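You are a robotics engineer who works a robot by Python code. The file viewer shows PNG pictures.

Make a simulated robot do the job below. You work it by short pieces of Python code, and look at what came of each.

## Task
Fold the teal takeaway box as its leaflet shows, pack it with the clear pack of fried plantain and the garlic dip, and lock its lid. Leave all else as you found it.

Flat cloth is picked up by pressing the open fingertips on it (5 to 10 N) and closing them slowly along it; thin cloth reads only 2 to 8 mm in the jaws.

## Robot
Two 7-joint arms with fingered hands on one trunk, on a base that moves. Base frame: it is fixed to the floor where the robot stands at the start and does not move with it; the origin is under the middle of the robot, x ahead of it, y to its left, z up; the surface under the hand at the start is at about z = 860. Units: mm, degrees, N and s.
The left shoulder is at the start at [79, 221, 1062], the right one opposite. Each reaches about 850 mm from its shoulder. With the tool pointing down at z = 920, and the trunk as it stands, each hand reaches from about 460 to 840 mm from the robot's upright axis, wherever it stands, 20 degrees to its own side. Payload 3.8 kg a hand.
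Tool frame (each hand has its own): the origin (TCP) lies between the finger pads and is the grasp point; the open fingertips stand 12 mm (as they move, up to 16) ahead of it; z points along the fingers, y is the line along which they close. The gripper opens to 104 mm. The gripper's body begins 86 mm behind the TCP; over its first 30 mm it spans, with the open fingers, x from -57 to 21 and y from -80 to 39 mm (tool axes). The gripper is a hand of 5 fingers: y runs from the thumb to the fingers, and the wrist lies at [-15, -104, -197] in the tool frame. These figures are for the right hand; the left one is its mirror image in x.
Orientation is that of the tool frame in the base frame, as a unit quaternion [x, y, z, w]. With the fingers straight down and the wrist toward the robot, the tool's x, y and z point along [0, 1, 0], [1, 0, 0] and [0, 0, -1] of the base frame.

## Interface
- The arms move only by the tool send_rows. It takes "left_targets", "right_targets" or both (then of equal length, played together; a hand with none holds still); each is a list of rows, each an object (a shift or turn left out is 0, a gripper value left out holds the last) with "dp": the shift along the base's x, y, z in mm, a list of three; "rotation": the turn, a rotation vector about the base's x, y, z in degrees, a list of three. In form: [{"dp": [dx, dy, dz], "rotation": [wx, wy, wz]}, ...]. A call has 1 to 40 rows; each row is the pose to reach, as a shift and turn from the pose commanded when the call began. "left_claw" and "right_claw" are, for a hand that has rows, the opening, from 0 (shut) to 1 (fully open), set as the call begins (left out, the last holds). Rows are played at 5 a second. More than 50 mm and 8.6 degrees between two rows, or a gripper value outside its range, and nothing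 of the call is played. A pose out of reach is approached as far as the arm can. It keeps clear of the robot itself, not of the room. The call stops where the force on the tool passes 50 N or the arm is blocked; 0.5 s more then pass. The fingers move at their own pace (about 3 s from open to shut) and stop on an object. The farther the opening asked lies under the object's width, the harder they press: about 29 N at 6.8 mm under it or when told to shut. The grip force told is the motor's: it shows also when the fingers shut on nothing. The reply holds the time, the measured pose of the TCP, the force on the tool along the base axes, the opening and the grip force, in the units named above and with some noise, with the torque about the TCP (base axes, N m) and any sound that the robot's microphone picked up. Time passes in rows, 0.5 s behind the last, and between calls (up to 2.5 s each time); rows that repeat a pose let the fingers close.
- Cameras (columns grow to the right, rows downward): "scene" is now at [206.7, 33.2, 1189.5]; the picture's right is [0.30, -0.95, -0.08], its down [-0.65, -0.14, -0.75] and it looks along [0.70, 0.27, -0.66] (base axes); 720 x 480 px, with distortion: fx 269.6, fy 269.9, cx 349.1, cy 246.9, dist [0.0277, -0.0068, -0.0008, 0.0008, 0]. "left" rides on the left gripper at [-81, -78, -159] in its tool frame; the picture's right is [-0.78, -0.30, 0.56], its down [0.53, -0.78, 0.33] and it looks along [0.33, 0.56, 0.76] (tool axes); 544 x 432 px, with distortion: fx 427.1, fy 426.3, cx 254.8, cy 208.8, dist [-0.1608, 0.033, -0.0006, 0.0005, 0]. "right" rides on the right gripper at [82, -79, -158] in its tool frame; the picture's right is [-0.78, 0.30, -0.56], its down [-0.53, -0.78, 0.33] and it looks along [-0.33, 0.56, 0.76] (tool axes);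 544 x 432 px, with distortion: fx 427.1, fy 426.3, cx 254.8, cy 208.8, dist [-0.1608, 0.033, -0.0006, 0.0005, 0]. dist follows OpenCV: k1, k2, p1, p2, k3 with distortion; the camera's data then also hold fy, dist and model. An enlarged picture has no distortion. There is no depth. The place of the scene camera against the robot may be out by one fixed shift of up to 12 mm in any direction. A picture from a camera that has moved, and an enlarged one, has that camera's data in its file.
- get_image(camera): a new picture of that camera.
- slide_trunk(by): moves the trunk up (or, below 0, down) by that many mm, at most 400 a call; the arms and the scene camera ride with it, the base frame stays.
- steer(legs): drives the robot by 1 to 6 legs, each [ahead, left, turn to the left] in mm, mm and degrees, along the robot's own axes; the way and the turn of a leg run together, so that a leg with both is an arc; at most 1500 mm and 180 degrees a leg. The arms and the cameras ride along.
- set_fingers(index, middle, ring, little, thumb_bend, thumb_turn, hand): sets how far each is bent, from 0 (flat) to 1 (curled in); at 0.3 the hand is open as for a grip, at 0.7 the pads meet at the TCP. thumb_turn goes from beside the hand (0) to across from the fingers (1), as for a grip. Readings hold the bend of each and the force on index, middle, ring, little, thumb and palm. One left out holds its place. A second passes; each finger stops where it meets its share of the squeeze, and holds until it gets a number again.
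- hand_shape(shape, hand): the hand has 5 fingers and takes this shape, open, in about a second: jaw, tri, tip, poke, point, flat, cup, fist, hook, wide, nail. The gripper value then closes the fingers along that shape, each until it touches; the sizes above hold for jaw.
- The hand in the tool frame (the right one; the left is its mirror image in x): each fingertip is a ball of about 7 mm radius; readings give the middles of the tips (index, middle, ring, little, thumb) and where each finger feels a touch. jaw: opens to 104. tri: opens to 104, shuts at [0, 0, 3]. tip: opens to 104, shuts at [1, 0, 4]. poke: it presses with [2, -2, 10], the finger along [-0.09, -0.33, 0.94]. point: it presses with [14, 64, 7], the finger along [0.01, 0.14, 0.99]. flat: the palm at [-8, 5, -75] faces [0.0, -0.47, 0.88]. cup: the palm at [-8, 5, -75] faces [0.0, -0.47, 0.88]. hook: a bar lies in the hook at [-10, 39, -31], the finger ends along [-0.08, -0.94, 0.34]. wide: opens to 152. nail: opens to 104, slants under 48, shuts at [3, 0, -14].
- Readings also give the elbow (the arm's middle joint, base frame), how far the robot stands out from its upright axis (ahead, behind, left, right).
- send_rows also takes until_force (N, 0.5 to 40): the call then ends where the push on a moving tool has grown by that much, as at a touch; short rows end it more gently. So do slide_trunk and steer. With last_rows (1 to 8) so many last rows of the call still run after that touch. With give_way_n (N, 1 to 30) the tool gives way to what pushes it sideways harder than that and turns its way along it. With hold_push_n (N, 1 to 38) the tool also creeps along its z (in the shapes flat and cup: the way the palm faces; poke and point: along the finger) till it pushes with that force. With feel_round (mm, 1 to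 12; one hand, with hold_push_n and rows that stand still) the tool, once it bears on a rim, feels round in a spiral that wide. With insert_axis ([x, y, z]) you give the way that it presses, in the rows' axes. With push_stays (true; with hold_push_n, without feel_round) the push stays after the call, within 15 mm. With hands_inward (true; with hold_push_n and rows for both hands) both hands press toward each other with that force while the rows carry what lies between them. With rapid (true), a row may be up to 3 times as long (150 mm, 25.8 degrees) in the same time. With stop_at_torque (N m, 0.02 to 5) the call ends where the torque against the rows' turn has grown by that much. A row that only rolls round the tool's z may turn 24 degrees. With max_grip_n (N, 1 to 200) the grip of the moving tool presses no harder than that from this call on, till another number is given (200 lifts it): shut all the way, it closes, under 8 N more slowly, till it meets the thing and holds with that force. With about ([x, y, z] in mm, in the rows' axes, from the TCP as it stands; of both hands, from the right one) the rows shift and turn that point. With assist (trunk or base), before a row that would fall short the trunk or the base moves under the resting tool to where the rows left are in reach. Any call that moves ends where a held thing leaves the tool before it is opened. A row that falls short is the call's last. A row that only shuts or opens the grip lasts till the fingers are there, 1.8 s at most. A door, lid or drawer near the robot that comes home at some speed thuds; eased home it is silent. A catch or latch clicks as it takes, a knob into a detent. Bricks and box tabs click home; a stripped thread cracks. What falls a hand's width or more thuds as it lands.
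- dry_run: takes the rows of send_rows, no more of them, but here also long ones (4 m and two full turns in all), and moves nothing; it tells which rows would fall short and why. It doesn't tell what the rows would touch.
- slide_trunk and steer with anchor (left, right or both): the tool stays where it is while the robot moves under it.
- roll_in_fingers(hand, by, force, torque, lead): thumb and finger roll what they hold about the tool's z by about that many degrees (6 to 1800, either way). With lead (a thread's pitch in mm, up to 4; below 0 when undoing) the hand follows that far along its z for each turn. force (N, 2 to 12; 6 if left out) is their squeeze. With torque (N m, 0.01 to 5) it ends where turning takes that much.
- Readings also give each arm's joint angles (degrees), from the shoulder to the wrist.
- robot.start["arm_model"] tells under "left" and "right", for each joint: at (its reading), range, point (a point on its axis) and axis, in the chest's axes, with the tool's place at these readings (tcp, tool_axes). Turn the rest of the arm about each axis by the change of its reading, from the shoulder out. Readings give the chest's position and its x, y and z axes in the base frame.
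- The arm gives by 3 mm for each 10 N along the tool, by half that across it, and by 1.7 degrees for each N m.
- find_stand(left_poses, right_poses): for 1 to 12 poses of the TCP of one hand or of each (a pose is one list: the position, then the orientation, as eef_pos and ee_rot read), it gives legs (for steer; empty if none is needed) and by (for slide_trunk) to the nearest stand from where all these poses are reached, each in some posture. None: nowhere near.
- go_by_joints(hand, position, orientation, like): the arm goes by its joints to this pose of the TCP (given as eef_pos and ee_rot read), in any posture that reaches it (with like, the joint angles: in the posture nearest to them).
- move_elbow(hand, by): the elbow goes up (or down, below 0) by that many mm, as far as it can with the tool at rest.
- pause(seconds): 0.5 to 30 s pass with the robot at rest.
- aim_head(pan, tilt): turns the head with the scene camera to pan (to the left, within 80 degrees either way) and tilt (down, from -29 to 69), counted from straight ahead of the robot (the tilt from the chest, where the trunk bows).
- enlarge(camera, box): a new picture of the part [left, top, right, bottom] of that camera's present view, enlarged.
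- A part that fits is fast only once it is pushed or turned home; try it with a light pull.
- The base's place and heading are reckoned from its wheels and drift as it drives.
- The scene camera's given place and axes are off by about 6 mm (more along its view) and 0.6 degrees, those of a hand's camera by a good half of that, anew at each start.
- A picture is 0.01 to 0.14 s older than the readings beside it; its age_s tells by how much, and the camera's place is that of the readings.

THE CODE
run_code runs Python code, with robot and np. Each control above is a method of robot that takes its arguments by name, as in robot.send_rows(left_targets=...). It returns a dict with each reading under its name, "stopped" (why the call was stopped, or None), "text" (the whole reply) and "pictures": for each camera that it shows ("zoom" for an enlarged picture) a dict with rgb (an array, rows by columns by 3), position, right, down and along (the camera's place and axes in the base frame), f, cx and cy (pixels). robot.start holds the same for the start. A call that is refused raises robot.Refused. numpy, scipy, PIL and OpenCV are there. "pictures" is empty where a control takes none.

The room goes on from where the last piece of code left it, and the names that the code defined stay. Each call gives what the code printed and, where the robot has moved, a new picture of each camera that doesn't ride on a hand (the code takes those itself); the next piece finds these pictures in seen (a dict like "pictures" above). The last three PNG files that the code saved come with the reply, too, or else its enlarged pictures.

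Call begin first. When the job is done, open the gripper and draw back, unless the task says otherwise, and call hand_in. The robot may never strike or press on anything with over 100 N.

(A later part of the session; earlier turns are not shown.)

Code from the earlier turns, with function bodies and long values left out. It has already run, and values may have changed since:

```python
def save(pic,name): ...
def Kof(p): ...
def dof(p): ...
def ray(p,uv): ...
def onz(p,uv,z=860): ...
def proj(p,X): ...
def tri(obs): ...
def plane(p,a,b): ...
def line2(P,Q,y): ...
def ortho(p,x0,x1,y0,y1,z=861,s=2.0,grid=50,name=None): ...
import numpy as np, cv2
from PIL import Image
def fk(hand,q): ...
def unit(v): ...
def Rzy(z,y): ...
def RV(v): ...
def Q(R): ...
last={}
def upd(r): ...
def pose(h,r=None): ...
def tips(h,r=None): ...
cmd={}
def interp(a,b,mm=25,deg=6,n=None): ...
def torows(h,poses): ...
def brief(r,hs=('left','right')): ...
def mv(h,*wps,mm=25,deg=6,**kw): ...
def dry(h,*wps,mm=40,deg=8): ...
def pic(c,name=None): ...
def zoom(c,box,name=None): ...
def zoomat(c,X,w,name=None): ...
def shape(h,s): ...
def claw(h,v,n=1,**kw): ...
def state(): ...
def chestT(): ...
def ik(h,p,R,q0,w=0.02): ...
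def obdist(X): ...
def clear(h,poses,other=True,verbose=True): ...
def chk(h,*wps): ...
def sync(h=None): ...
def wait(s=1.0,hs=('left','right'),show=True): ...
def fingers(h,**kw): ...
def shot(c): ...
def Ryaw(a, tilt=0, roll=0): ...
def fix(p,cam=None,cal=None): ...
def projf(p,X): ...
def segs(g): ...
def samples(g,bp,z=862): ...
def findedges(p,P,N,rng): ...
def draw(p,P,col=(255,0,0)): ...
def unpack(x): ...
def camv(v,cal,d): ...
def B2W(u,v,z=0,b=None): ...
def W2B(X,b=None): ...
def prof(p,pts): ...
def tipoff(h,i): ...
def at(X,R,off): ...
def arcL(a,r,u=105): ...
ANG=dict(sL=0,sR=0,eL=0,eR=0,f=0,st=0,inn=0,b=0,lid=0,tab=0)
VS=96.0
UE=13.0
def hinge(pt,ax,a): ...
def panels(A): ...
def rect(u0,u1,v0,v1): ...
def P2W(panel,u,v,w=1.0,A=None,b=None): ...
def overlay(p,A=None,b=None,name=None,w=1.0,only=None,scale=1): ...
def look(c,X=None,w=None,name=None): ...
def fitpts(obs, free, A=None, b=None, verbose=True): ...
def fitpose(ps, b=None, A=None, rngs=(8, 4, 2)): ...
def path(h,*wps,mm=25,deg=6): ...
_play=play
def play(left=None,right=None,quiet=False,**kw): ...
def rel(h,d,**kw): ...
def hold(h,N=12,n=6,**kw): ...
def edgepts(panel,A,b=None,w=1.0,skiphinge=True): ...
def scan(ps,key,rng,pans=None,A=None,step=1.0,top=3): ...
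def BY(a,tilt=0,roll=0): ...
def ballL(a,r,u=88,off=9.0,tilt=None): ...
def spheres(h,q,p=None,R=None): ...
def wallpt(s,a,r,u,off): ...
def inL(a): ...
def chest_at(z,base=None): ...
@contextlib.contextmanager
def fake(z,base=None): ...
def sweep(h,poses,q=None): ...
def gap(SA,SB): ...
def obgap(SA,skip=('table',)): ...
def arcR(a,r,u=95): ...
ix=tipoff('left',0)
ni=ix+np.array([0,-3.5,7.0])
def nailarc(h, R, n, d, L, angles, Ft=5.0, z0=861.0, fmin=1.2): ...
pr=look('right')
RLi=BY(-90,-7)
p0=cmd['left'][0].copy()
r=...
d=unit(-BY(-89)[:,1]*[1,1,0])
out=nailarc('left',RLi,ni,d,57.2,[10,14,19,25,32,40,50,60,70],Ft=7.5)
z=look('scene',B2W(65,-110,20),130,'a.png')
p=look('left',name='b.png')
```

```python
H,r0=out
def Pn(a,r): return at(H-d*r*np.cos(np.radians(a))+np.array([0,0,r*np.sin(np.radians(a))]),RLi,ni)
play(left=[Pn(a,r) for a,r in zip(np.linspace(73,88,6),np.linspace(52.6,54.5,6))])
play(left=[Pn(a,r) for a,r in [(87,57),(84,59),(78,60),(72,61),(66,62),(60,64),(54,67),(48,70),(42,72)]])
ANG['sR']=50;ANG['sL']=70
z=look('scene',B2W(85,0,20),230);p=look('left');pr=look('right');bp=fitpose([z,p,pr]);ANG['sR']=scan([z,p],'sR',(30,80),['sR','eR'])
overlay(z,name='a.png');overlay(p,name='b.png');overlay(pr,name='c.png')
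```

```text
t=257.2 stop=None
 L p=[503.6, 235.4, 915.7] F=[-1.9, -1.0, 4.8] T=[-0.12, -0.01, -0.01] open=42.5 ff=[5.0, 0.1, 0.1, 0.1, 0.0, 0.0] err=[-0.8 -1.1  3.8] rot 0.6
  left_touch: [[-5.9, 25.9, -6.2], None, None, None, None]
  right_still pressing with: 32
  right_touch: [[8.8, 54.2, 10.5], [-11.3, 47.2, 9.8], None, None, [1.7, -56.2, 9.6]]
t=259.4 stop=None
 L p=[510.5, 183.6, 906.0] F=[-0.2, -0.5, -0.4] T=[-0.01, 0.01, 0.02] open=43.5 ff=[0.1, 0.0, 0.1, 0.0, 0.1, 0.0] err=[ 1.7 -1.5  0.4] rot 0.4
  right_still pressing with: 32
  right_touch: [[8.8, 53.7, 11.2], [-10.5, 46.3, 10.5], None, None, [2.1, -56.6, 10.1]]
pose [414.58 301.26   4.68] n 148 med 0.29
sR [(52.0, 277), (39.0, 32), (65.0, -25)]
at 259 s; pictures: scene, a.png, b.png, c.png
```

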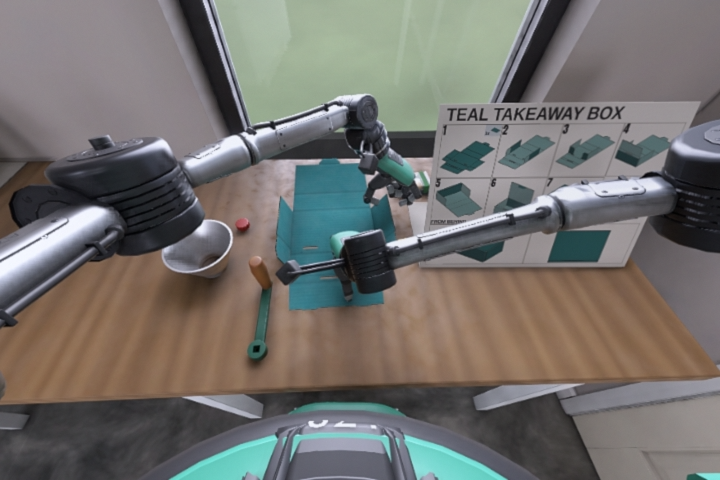

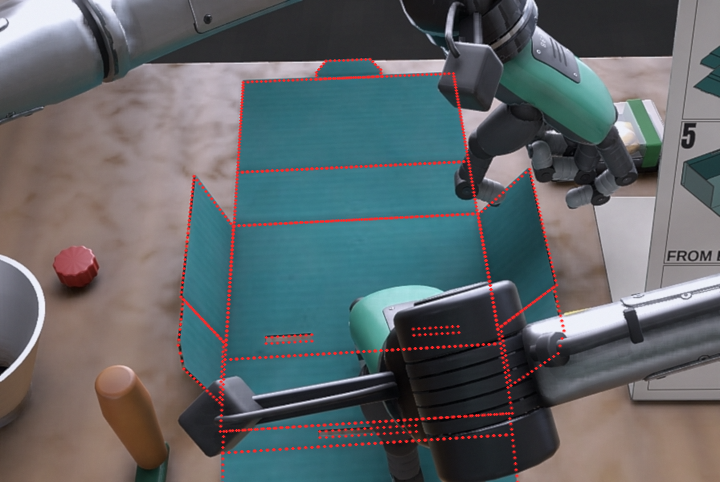

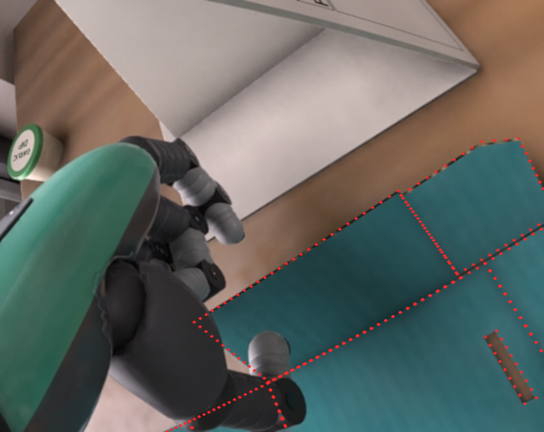

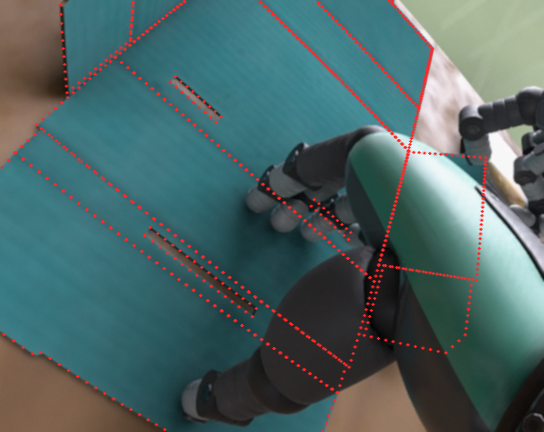

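```python
hold('right',22,n=5,quiet=True)
RLi=BY(-90,-4)
def ballR(a,r=49,u=85,off=8.5): return at(wallpt(-1,a,r,u,off),RLi,ix)
ps=path('left',at(B2W(85,-150,36),RLi,ix),ballR(46),mm=8)+[ballR(a) for a in range(50,119,4)]
b=clear('left',ps+[ballR(130)])
play(left=ps)
z1=look('scene',B2W(65,-60,20),150);p1=look('left');ANG['sR']=scan([z1,p1],'sR',(100,140),['sR','eR'])
overlay(z1,name='a.png');overlay(p1,name='b.png')
```

```text
left ik err 0.0 q [ 71.  20. -79.  66.  94. -61. -48.] board:53(palm@0) table:45(thumb@4) other:28(cam@4)
t=265.6 stop=None
 L p=[505.6, 258.0, 895.2] F=[0.4, -1.4, 0.6] T=[-0.05, -0.02, -0.02] open=43.5 ff=[1.4, 0.1, 0.0, 0.0, 0.0, 0.0] err=[ 0.9 -0.4 -1.3] rot 0.2
  left_touch: [[2.4, 24.5, -6.9], None, None, None, None]
  right_still pressing with: 22
  right_touch: [[8.9, 53.8, 10.2], [-11.1, 47.0, 11.9], None, None, [2.4, -56.2, 9.6]]
sR [(117.0, 183), (100.0, 47), (106.0, 15)]
at 266 s; pictures: scene, a.png, b.png
```

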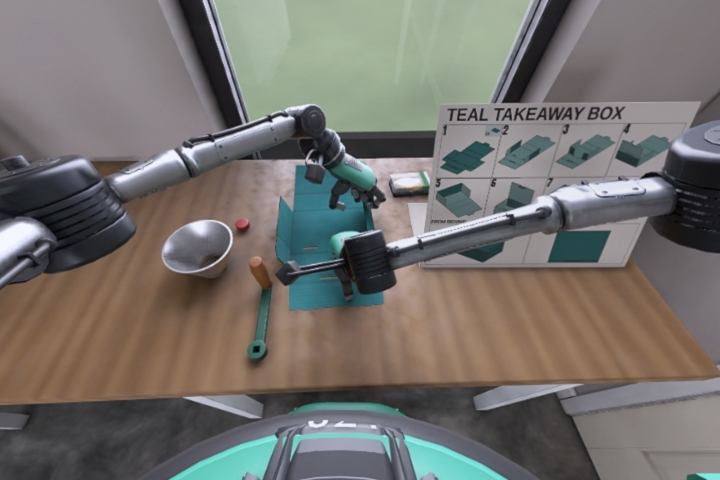

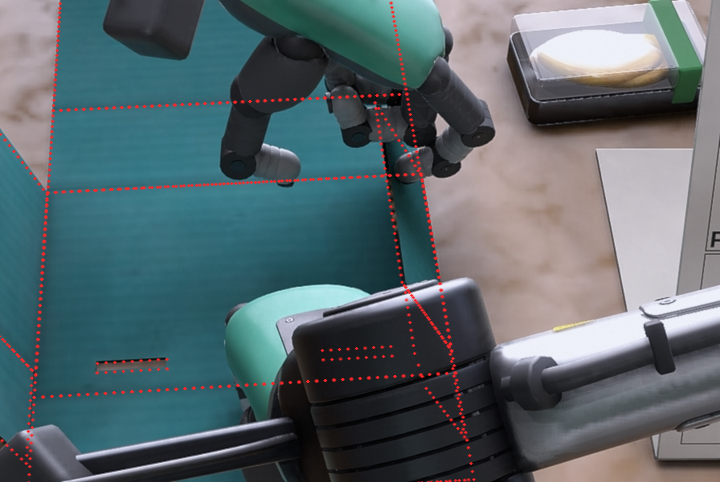

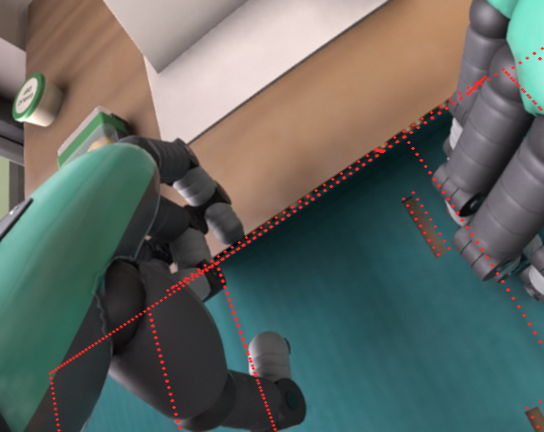

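```python
r=play(left=[ballR(a) for a in (121,124,127,128,128,128)]);print(r['right_finger forces'])
z1=look('scene',B2W(65,-60,20),150);p1=look('left');ANG['sR']=scan([z1,p1],'sR',(110,145),['sR','eR'])
play(left=[ballR(a) for a in range(122,73,-6)])
z=look('scene',B2W(85,0,20),230);p=look('left');pr=look('right');bp=fitpose([z,p,pr]);ANG['sR']=scan([z,p],'sR',(70,110),['sR','eR'])
overlay(p1,name='a.png');overlay(z,name='b.png');overlay(p,name='c.png')
```

```text
t=267.0 stop=None
 L p=[504.7, 265.1, 892.8] F=[-0.2, -1.5, 0.2] T=[-0.01, -0.01, 0.01] open=43.3 ff=[1.6, 0.0, 0.0, 0.1, 0.0, 0.1] err=[ 0.7 -1.2 -0.3] rot 0.2
  left_mean force: [0.49, -0.91, 0.64]
  left_touch: [[1.0, 24.7, -7.2], None, None, None, None]
  right_mean force: [-0.2, 2.9, 22.46]
  right_still pressing with: 22
  right_touch: [[9.4, 52.9, 11.3], [-11.2, 46.7, 11.7], None, None, [2.0, -56.1, 10.3]]
[2.1, 8.6, 0.1, 0.0, 11.8, 0.0]
sR [(121.0, 173), (126.0, 139), (135.0, 1)]
t=269.2 stop=None
 L p=[507.6, 221.0, 896.0] F=[1.0, -1.1, 2.4] T=[-0.02, -0.02, -0.01] open=43.2 ff=[0.0, 2.9, 0.1, 0.0, 0.0, 0.0] err=[-0.1 -0.3  1.9] rot 0.3
  left_touch: [None, [11.1, 18.2, -23.4], None, None, None]
  right_still pressing with: 22
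  right_touch: [[8.4, 53.7, 10.5], [-10.0, 46.7, 11.3], None, None, [1.9, -55.7, 10.4]]
pose [414.26 302.06   4.51] n 133 med 0.28
sR [(77.0, 204), (101.0, 39), (110.0, 24)]
at 269 s; pictures: scene, a.png, b.png, c.png
```

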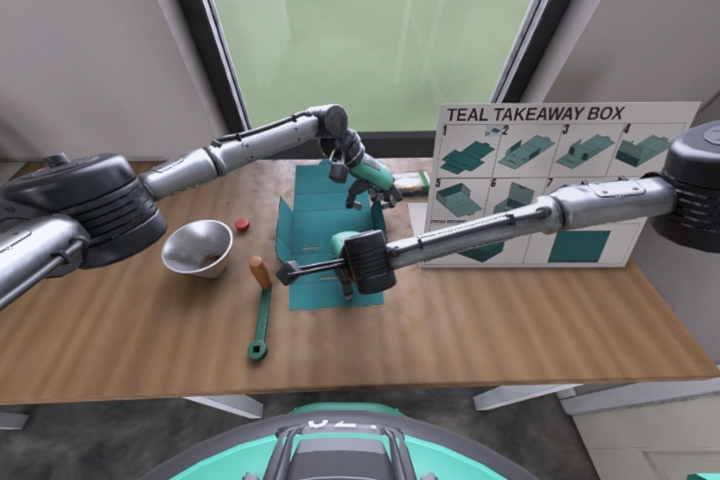

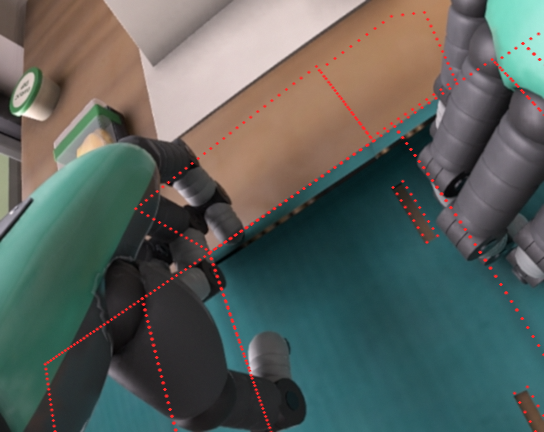

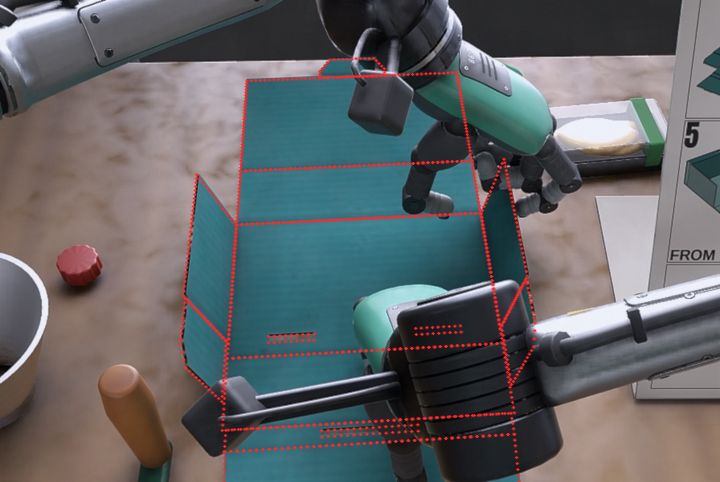

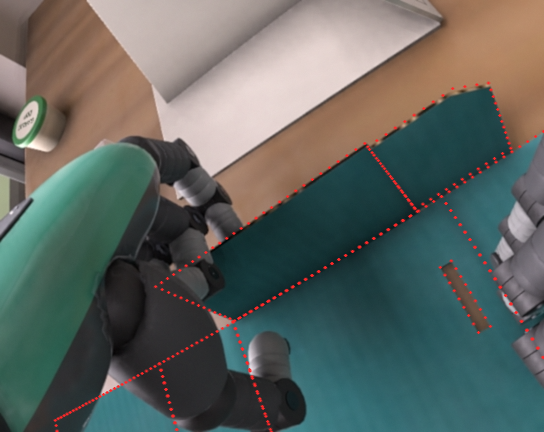

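```python
rel('left',[0,0,35],mm=8)
z=look('scene',B2W(85,0,20),230);p=look('left');pr=look('right');bp=fitpose([z,p,pr]);ANG['sR']=scan([z,p],'sR',(70,110),['sR','eR'])
overlay(z,name='b.png');overlay(p,name='c.png')
```

```text
t=270.6 stop=None
 L p=[510.0, 221.2, 929.3] F=[0.3, 0.5, -0.6] T=[-0.02, 0.03, 0.0] open=43.2 ff=[0.0, 0.1, 0.1, 0.0, 0.0, 0.0] err=[2.3 0.5 0.6] rot 0.2
  right_still pressing with: 22
  right_touch: [[8.5, 54.3, 10.9], [-10.8, 46.6, 11.3], None, None, [2.2, -55.3, 9.8]]
pose [414.35 301.9    4.54] n 169 med 0.26
sR [(76.0, 315), (107.0, 108), (101.0, 50)]
at 271 s; pictures: scene, b.png, c.png
```

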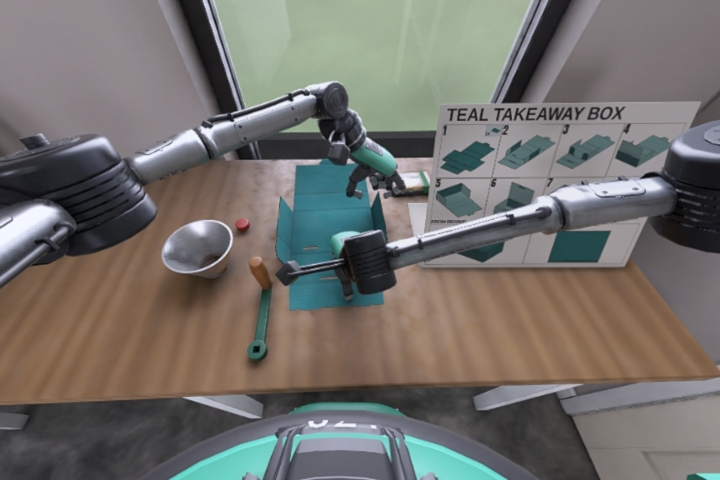

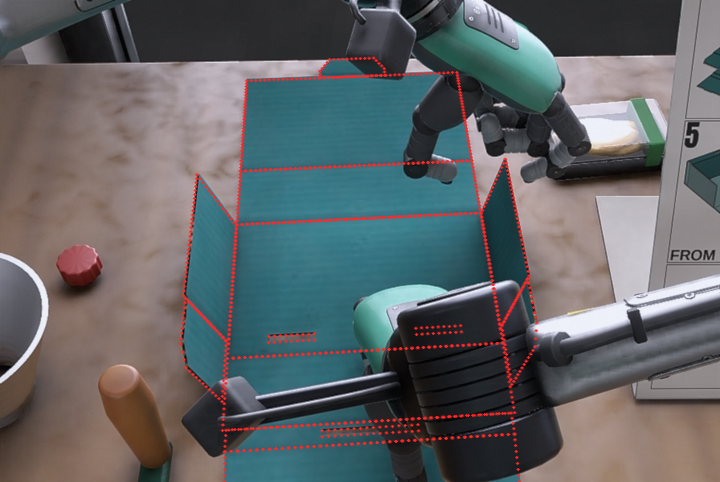

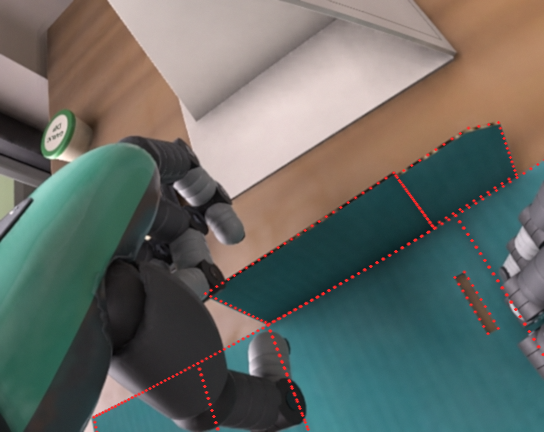

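```python
RLi=BY(-90,-12)
def ballR(a,r=52,u=95,off=8.5): return at(wallpt(-1,a,r,u,off),RLi,ix)
ps=path('left',at(B2W(95,-123,75),RLi,ix),at(B2W(95,-123,50),RLi,ix),mm=8)+[ballR(a) for a in list(range(76,101,4))]+[ballR(a,50) for a in list(range(104,129,4))+[128]*3]
b=clear('left',ps)
r=play(left=ps);print(r['right_finger forces'])
z1=look('scene',B2W(65,-60,20),150);p1=look('left');pr=look('right');bp=fitpose([z1,p1,pr]);ANG['sR']=scan([z1,p1],'sR',(115,145),['sR','eR'])
overlay(p1,name='a.png');overlay(z1,name='b.png')
```

```text
left ik err 0.0 q [ 76.  15. -83.  60.  91. -65. -45.] board:65(knuck@0) table:69(thumb@19) other:58(cam@6)
t=275.3 stop=None
 L p=[514.3, 270.0, 897.1] F=[0.8, -2.2, 0.2] T=[-0.01, 0.03, 0.01] open=43.2 ff=[1.3, 0.0, 0.0, 0.0, 0.1, 0.0] err=[ 0.8  0.5 -1.2] rot 0.5
  left_mean force: [0.28, -1.59, 0.58]
  left_touch: [[-4.7, 24.4, -6.8], None, None, None, None]
  right_mean force: [-0.56, 3.22, 22.36]
  right_still pressing with: 22
  right_touch: [[9.2, 54.4, 10.3], [-11.4, 46.6, 11.6], None, None, [2.4, -56.1, 10.1]]
[2.1, 8.9, 0.1, 0.2, 11.6, 0.1]
pose [414.22 301.99   4.47] n 96 med 0.29
sR [(115.0, 176), (129.0, 123), (123.0, 3)]
at 275 s; pictures: scene, a.png, b.png
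```

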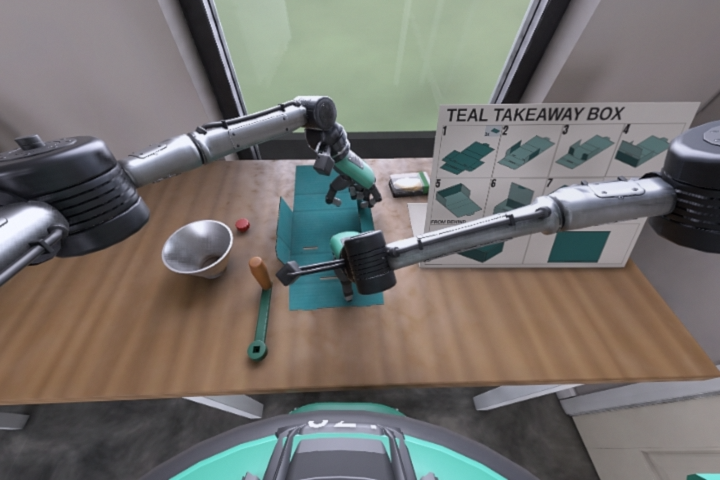

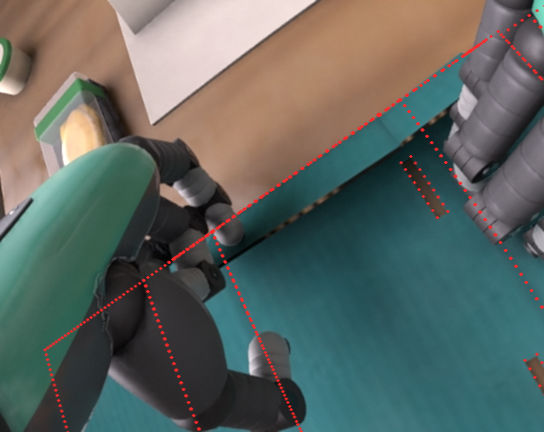

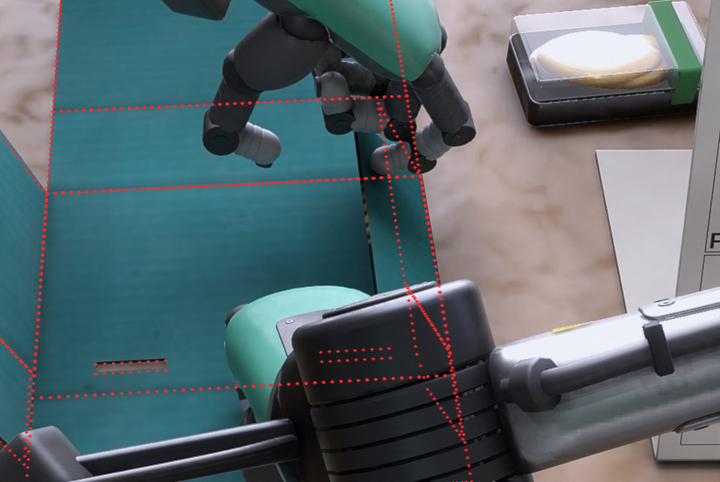

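```python
play(left=[ballR(a,51) for a in range(122,100,-6)]+[ballR(a,53) for a in (98,92,86)]+[ballR(82,56),ballR(81,66),ballR(81,80),ballR(83,95)])
z=look('scene',B2W(85,0,20),230);p=look('left');pr=look('right');bp=fitpose([z,p,pr]);ANG['sR']=scan([z,p],'sR',(70,100),['sR','eR'])
overlay(z,name='b.png');overlay(p,name='c.png')
```

```text
t=278.0 stop=None
 L p=[518.6, 226.5, 946.7] F=[0.6, -0.7, -0.2] T=[-0.03, 0.0, 0.02] open=43.2 ff=[0.0, 0.0, 0.0, 0.1, 0.1, 0.0] err=[ 1.8  1.  -0.2] rot 0.5
  right_still pressing with: 22
  right_touch: [[9.0, 53.3, 10.6], [-10.7, 46.9, 10.8], None, None, [2.2, -56.5, 9.6]]
pose [414.37 301.87   4.53] n 171 med 0.31
sR [(90.0, 256), (100.0, 92)]
at 278 s; pictures: scene, b.png, c.png
```

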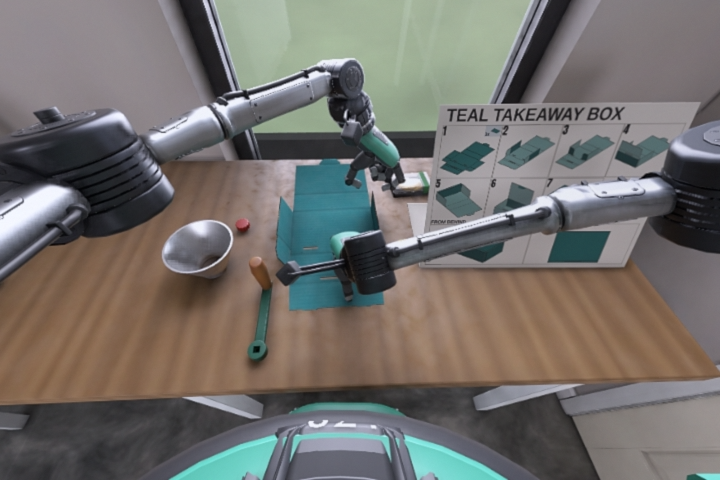

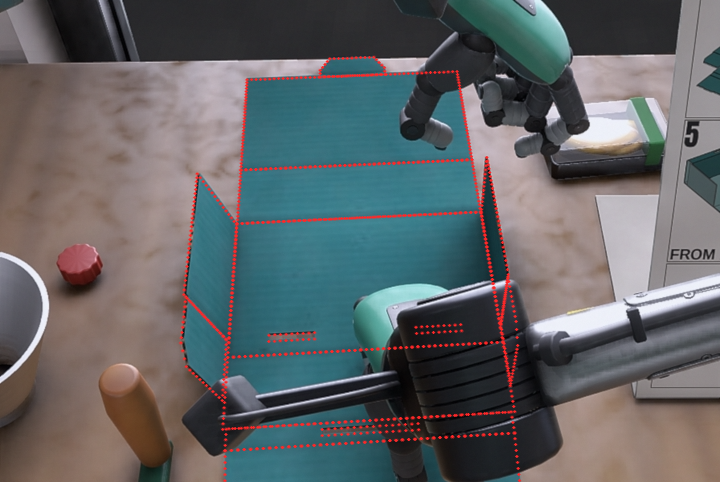

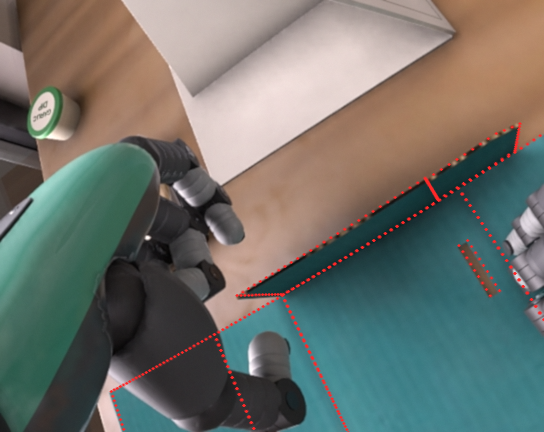

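```python
th=tipoff('left',4);RLt=BY(-90,10)
def ballL(a,r=52,u=90,off=9.0): return at(wallpt(1,a,r,u,off),RLt,th)
ps=path('left',at(B2W(90,132,95),RLt,th),at(B2W(90,132,48),RLt,th),mm=15)+[ballL(a) for a in list(range(68,101,4))]+[ballL(a,50) for a in list(range(104,125,4))+[126]*3]
b=clear('left',ps)
r=play(left=ps)
z1=look('scene',B2W(65,60,20),150);p1=look('left');pr=look('right');bp=fitpose([z1,p1,pr]);ANG['sL']=scan([z1,p1,pr],'sL',(118,145),['sL','eL'])
overlay(pr,name='a.png');overlay(z1,name='b.png')
```

```text
left ik err 0.0 q [ 62.  35. -68.  72. 107. -60. -66.] table:54(thumb@17) bowl:64(thumb@16) cap:52(thumb@16)
t=285.0 stop=None
 L p=[501.2, 352.4, 896.5] F=[0.0, 0.7, 0.2] T=[0.02, -0.03, 0.01] open=43.9 ff=[0.0, 0.0, 0.0, 0.0, 1.1, 0.0] err=[ 0.1  1.7 -1. ] rot 0.4
  left_mean force: [0.03, 1.21, -0.27]
  left_touch: [None, None, None, None, [1.6, -24.6, -6.8]]
  right_mean force: [0.93, 2.25, 22.73]
  right_still pressing with: 22
  right_touch: [[9.3, 54.0, 11.8], [-11.0, 46.5, 10.7], None, None, [2.6, -56.1, 9.8]]
pose [414.23 301.81   4.41] n 96 med 0.46
sL [(130.0, 258), (128.0, 232), (122.0, -8)]
at 285 s; pictures: scene, a.png, b.png
```

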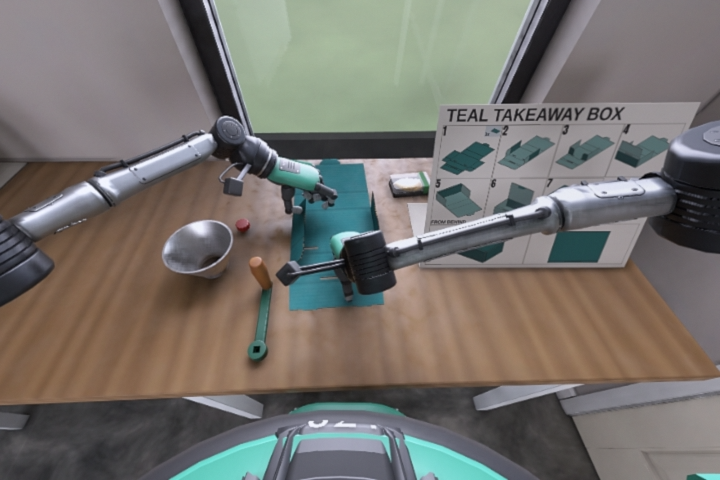

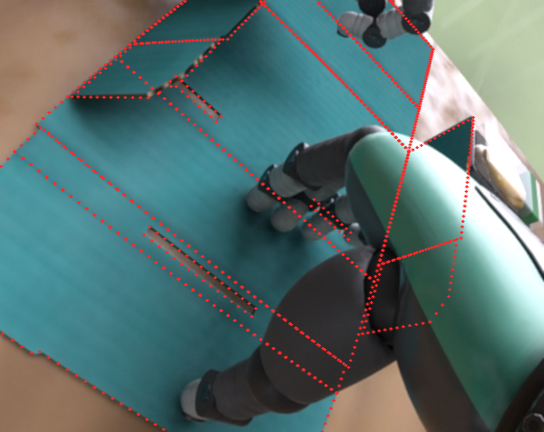

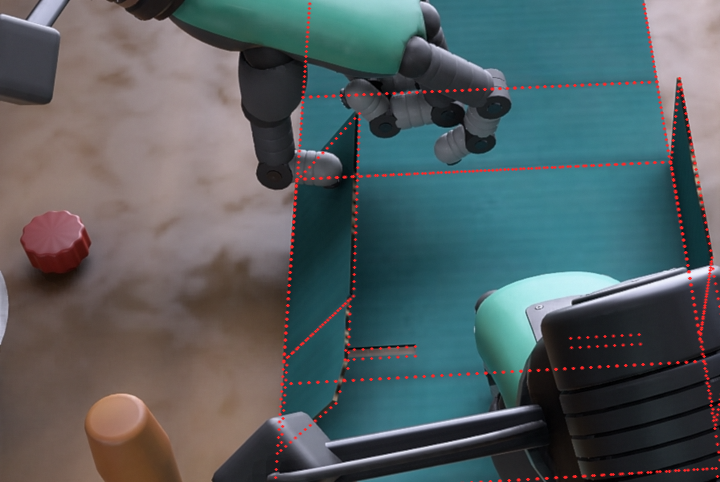

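```python
play(left=[ballL(a,51) for a in range(120,100,-6)]+[ballL(a,53) for a in (98,92,86)]+[ballL(82,56),ballL(81,66),ballL(81,80),ballL(83,100),ballL(85,125)])
z=look('scene',B2W(85,0,20),230);p=look('left');pr=look('right');bp=fitpose([z,p,pr]);ANG['sL']=scan([z,p,pr],'sL',(80,100),['sL','eL'])
shape('left','poke');wait(1,show=False);print(last['left_fingertips'],last['left_bend'])
overlay(z,name='a.png');z=look('scene',cmd['left'][0]+[0,0,30],130,'b.png');look('left',name='c.png');
```

```text
t=287.8 stop=None
 L p=[496.3, 394.4, 975.1] F=[-0.1, 0.1, -0.5] T=[0.0, -0.03, 0.01] open=43.9 ff=[0.1, 0.0, 0.0, 0.0, 0.0, 0.1] err=[-1.6  2.1 -0.4] rot 0.4
  right_still pressing with: 22
  right_touch: [[9.0, 54.1, 11.1], [-11.1, 46.9, 11.5], None, None, [1.6, -55.3, 9.5]]
pose [413.98 301.87   4.44] n 199 med 0.48
sL [(89.0, 293), (100.0, 35)]
[[-2.0, 1.7, 3.6], [9.1, -4.4, -46.7], [25.0, -6.8, -55.2], [38.2, -8.3, -60.9], [-6.6, -2.3, -41.6]] [0.71, 0.93, 0.95, 0.96, 1.0, 1.0]
at 290 s; pictures: scene, a.png, b.png, c.png
```

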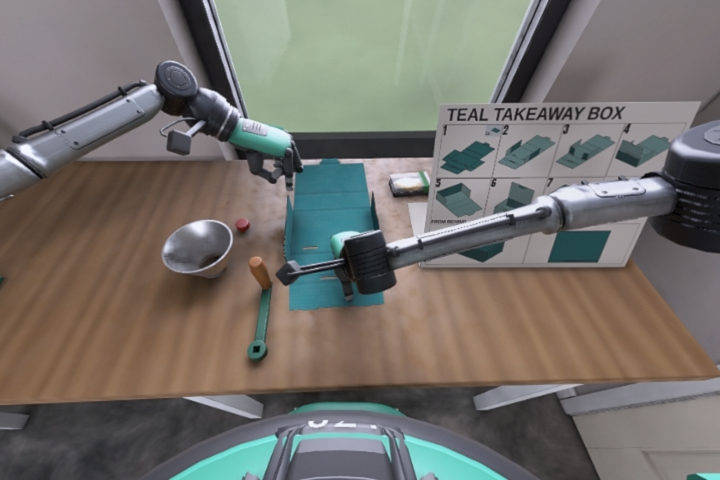

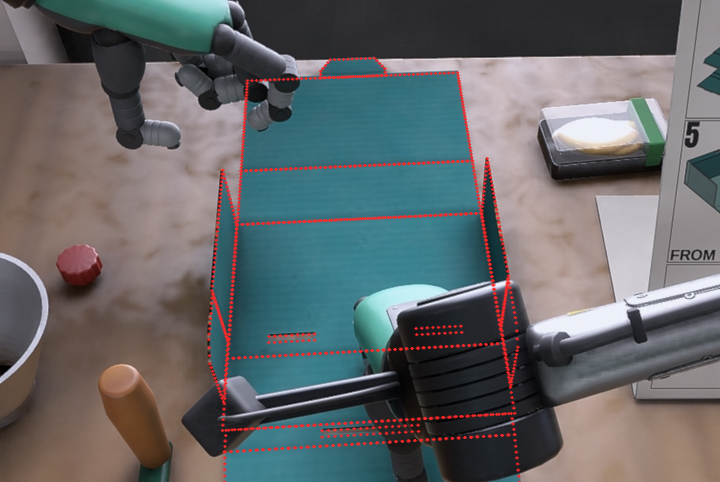

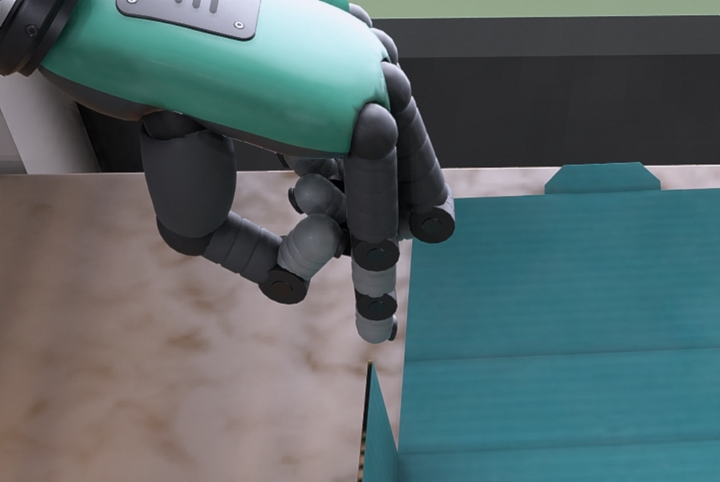

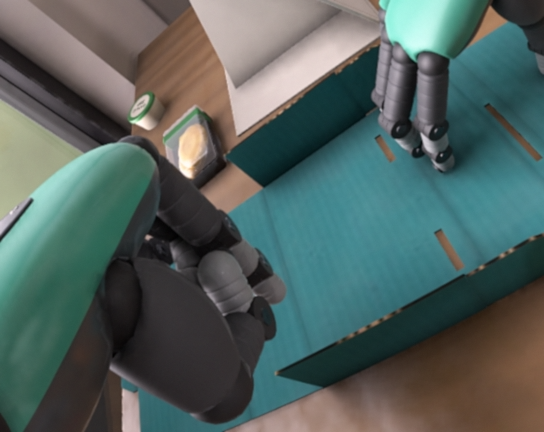

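```python
def lift(h,dz,mm=8):
    tgt=pose(h)[0]+[0,0,dz]
    for i in range(3):
        sync(h);r=_play(**{h:interp(cmd[h],(tgt,cmd[h][1]),mm)},quiet=True)
        if not r['stopped']: break
    return r
lift('right',60)
mv('right',(B2W(-40,-15,80),BY(15)),right_claw=0.5,quiet=True)
w=[(B2W(75,-22,75),BY(20)),(B2W(75,-22,18),BY(20))]
chk('right',*w)
mv('right',*w,mm=12,quiet=True);hold('right',14)
shape('left','point');wait(1,show=False);print(last['left_fingertips'],last['left_bend'])
ix=tipoff('left',0);RLe=BY(-80,-20)
def earpt(s,e,r,z,off=8.5):
    a=np.radians(e);return B2W(UE-r*np.cos(a)-off*np.sin(a),s*(VS-r*np.sin(a)+off*np.cos(a)),z)
w=[at(earpt(1,-8,40,130),RLe,ix),at(earpt(1,-8,40,32),RLe,ix)]
ps=path('left',*w)+[at(earpt(1,e,40,32),RLe,ix) for e in range(0,125,6)]
clear('left',ps);print(dry('left',*w,ps[-1]))
mv('left',w[0],quiet=True)
z=look('scene',tips('left')[0],150,'b.png');look('left',name='c.png');
```

```text
right ik err 0.0 q [  86.   25. -109.   92.   47.  -47.   65.] table:29(thumb@4) other:50(palm@2)
  dry: every row is in reach
t=298.3 stop=None
 R p=[493.1, 287.2, 874.4] F=[0.2, 0.2, 13.4] T=[-0.14, 0.29, 0.01] open=52.5 ff=[0.1, 3.0, 0.0, 0.0, 10.8, 0.0] err=[1.7 1.  8.6] rot 0.2
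  left_mean force: [0.07, 0.15, -0.01]
  right_mean force: [0.11, -0.73, 11.08]
  right_still pressing with: 14
  right_touch: [None, [-9.6, 31.9, 11.7], None, None, [3.4, -38.8, 11.8]]
[[-14.0, 63.1, 0.8], [9.6, -7.5, -56.4], [24.9, -10.4, -63.8], [36.9, -10.4, -66.6], [-18.4, 30.9, -27.2]] [0.29, 1.0, 1.0, 1.0, 0.99, 0.87]
left ik err 0.0 q [ 71.  46. -79.  96.  82. -72. -28.] crank:15(thumb@12) bowl:31(thumb@9) other:10(palm@22)
every row is in reach
at 303 s; pictures: scene, b.png, c.png
```

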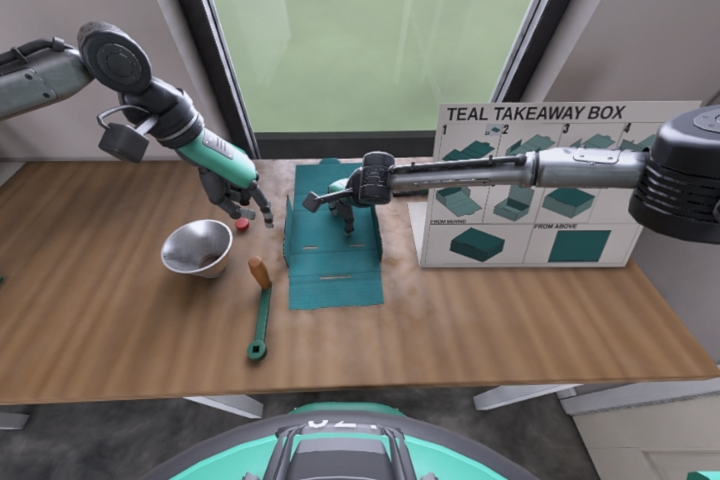

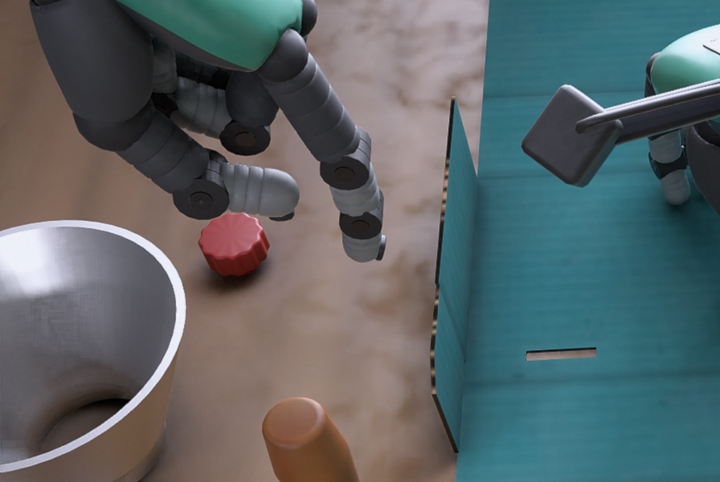

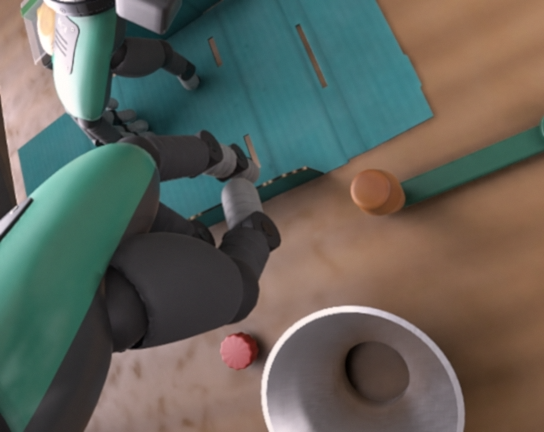

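```python
lift('right',15)
w=[(B2W(75,-22,28),BY(38)),(B2W(75,-22,18),BY(38))]
chk('right',*w)
mv('right',*w,mm=12,quiet=True);hold('right',14,quiet=True)
z=look('scene',B2W(85,0,20),230);p=look('left');pr=look('right');bp=fitpose([z,p,pr])
RLe=BY(-92,-25)
w=[at(earpt(1,-8,40,100),RLe,ix),at(earpt(1,-8,40,36),RLe,ix)]
ps=path('left',*w,mm=12)+[at(earpt(1,e,40,36),RLe,ix) for e in range(0,91,5)]
b=clear('left',ps+[at(earpt(1,125,40,36),RLe,ix)])
if min(v[0] for v in b.values())>10:
    play(left=ps)
    z=look('scene',B2W(30,70,30),110,'b.png');pr=look('right',name='c.png');p=look('left',name='a.png')
```

```text
right ik err 0.0 q [  87.   27. -109.   90.   62.  -35.   37.] board:42(j6@2) table:29(thumb@2) other:59(cam@0)
  dry: every row is in reach
pose [414.75 301.78   4.48] n 211 med 0.22
left ik err 0.0 q [ 76.  39. -81.  89.  84. -78. -40.] crank:22(thumb@10) bowl:38(thumb@8) other:30(knuck2@28)
t=312.9 stop=None
 L p=[426.6, 414.2, 921.4] F=[-1.0, 0.6, 1.9] T=[-0.13, -0.01, -0.04] open=0.0 ff=[1.8, 0.0, 0.1, 0.1, 0.0, 0.1] err=[ 0.2 -1.2 -2. ] rot 0.5
  left_touch: [[-10.3, 70.6, 4.0], None, None, None, None]
  right_still pressing with: 14
  right_touch: [[8.3, 35.6, 12.0], None, None, None, [4.7, -37.5, 12.3]]
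at 313 s; pictures: scene, b.png, c.png, a.png
```

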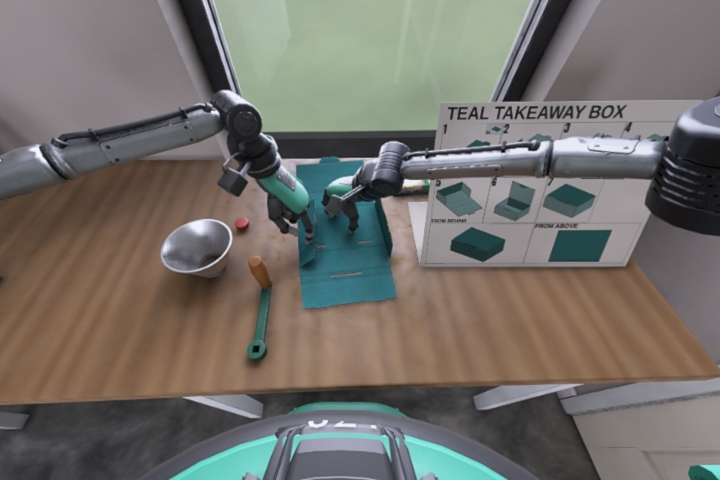

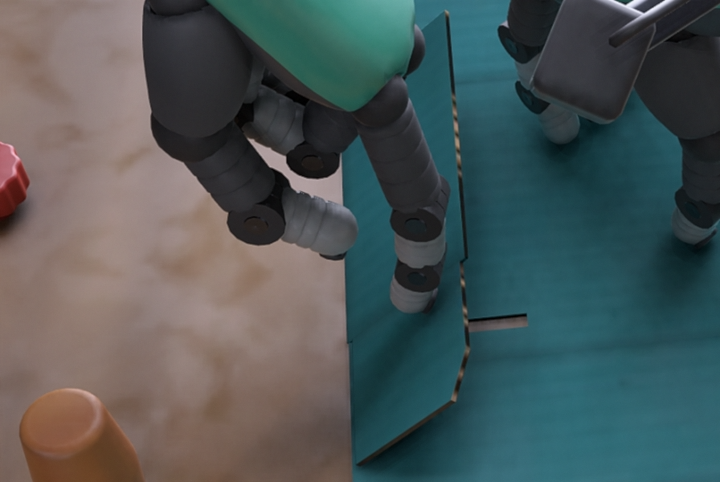

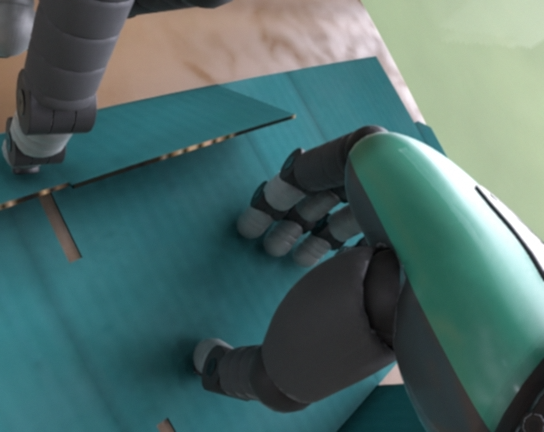

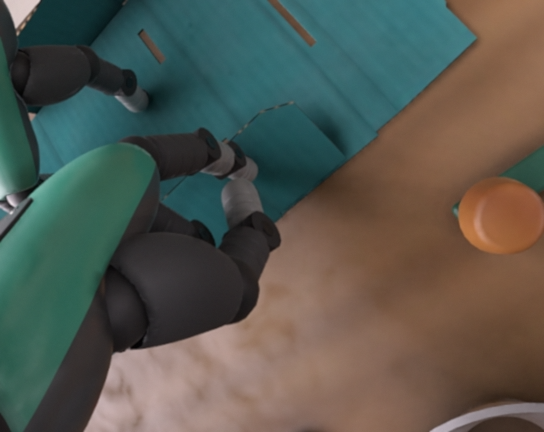

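```python
z=look('scene',B2W(85,0,20),230)
print(onz(z,(360,240)))
obs=[]
bp0=bp.copy()
try:
    bp=fitpose([z,p,pr],b=[416,289,9],rngs=(16,10,6,3,2))
except Exception as e: print(e)
ANG['sL']=scan([z,p,pr],'sL',(100,145),['sL']);ANG['eL']=scan([z,p,pr],'eL',(0,45),['eL'])
overlay(z,name='a.png')
sync('left');c=cmd['left'][0]
mv('left',c+[0,25,8],c+[0,48,12],c+[0,55,40],c+[0,55,80],mm=8)
z=look('scene',B2W(85,0,20),230);p=look('left');pr=look('right');bp=fitpose([z,p,pr])
ANG['sL']=scan([z,p,pr],'sL',(70,120),['sL']);ANG['eL']=scan([z,p,pr],'eL',(-10,45),['eL'])
overlay(z,name='b.png');overlay(pr,name='c.png')
```

```text
[520.23 310.24 860.  ]
pose [420.3  283.18   8.05] n 130 med 0.25
sL [(136.0, 143), (139.0, 134), (115.0, 101)]
eL [(0.0, 71), (23.0, 3), (36.0, -16)]
t=317.3 stop=None
 L p=[425.6, 470.9, 1002.2] F=[0.1, -0.1, 0.1] T=[-0.02, 0.0, 0.03] open=95.9 ff=[0.0, 0.0, 0.0, 0.1, 0.0, 0.0] err=[-0.9  0.5 -1. ] rot 0.2
  right_still pressing with: 14
  right_touch: [[10.5, 34.2, 12.5], None, None, None, [4.2, -37.8, 12.1]]
pose [420.59 282.97   7.98] n 176 med 0.18
sL [(95.0, 280), (113.0, 68), (73.0, -1)]
eL [(3.0, 117), (41.0, -20), (45.0, -20)]
at 317 s; pictures: scene, a.png, b.png, c.png
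```

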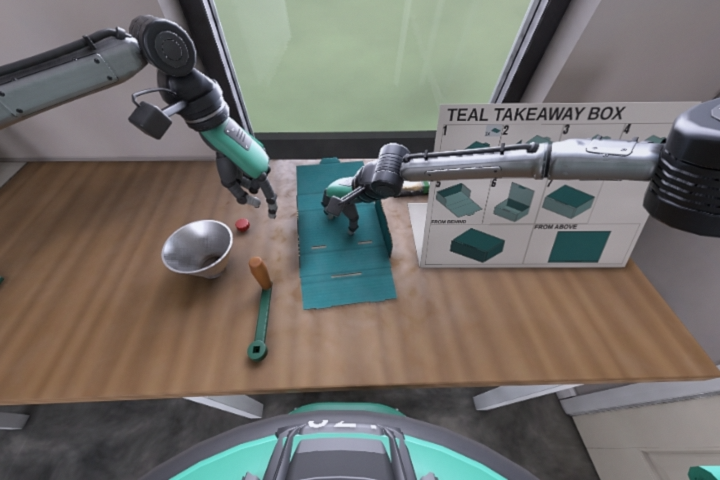

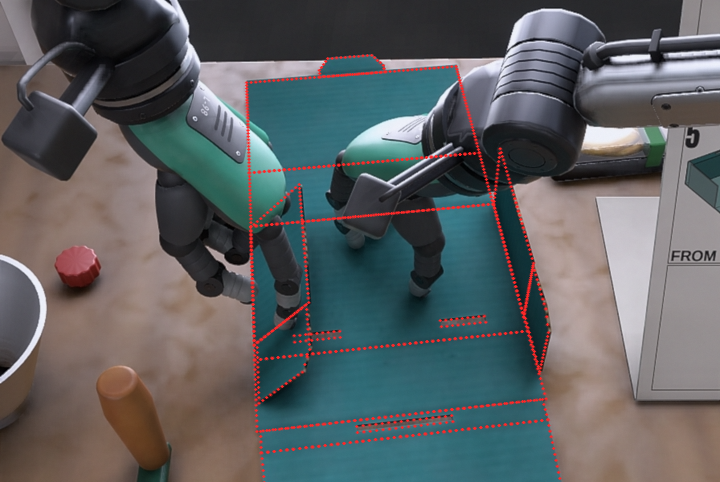

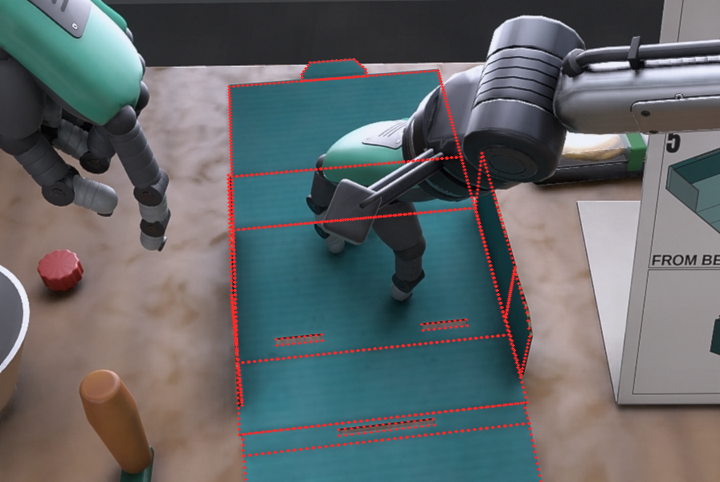

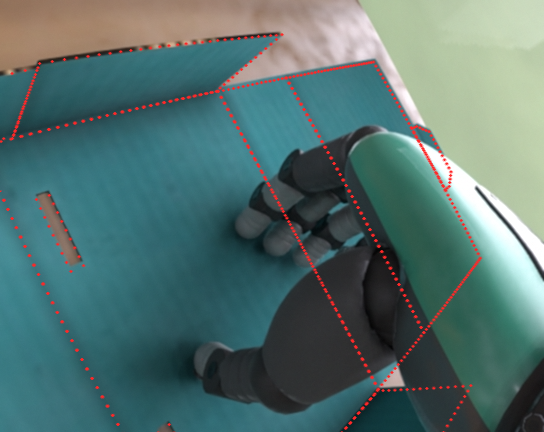

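```python
def profile(h,P,name,w=150):
    c=look('scene')['position'];x=unit(np.array(P)-c)*(1 if h=='left' else -1)
    y=np.array([0,-1. if h=='left' else 1.,0]);y=unit(y-x*(y@x));R=np.stack([x,y,np.cross(x,y)],1)
    return np.array(P,float),R
def gridimg(h,x0,name,w=150,ctr=(0,10,-45)):
    p,R=pose(h);z=look('scene',p+R@np.array(ctr,float),w);im=np.asarray(z['rgb']).astype(np.uint8).copy()
    im=cv2.resize(im,None,fx=1.5,fy=1.5,interpolation=cv2.INTER_CUBIC);im=np.clip(255*(im/255.)**.7,0,255).astype(np.uint8)
    for y in range(-80,101,20):
        for zz in range(-140,21,20):
            u,v=projf(z,p+R@[x0,y,zz])[0]*1.5;cv2.circle(im,(int(u),int(v)),2,(255,0,0),-1)
            if y%40==0 and zz%40==0: cv2.putText(im,'%d,%d'%(y,zz),(int(u)+3,int(v)-3),0,.4,(255,255,0),1)
    Image.fromarray(im).save(name)
w=profile('left',[330,430,1130],None)
chk('left',w)
mv('left',w,quiet=True);robot.aim_head(pan=25,tilt=35);wait(.5,show=False)
gridimg('left',-5,'a.png',w=200)
```

```text
left ik err 0.0 q [ 84.  56. -68. 100. 125. -94.  -4.] 
  dry: every row is in reach
at 321 s; pictures: scene, a.png
```

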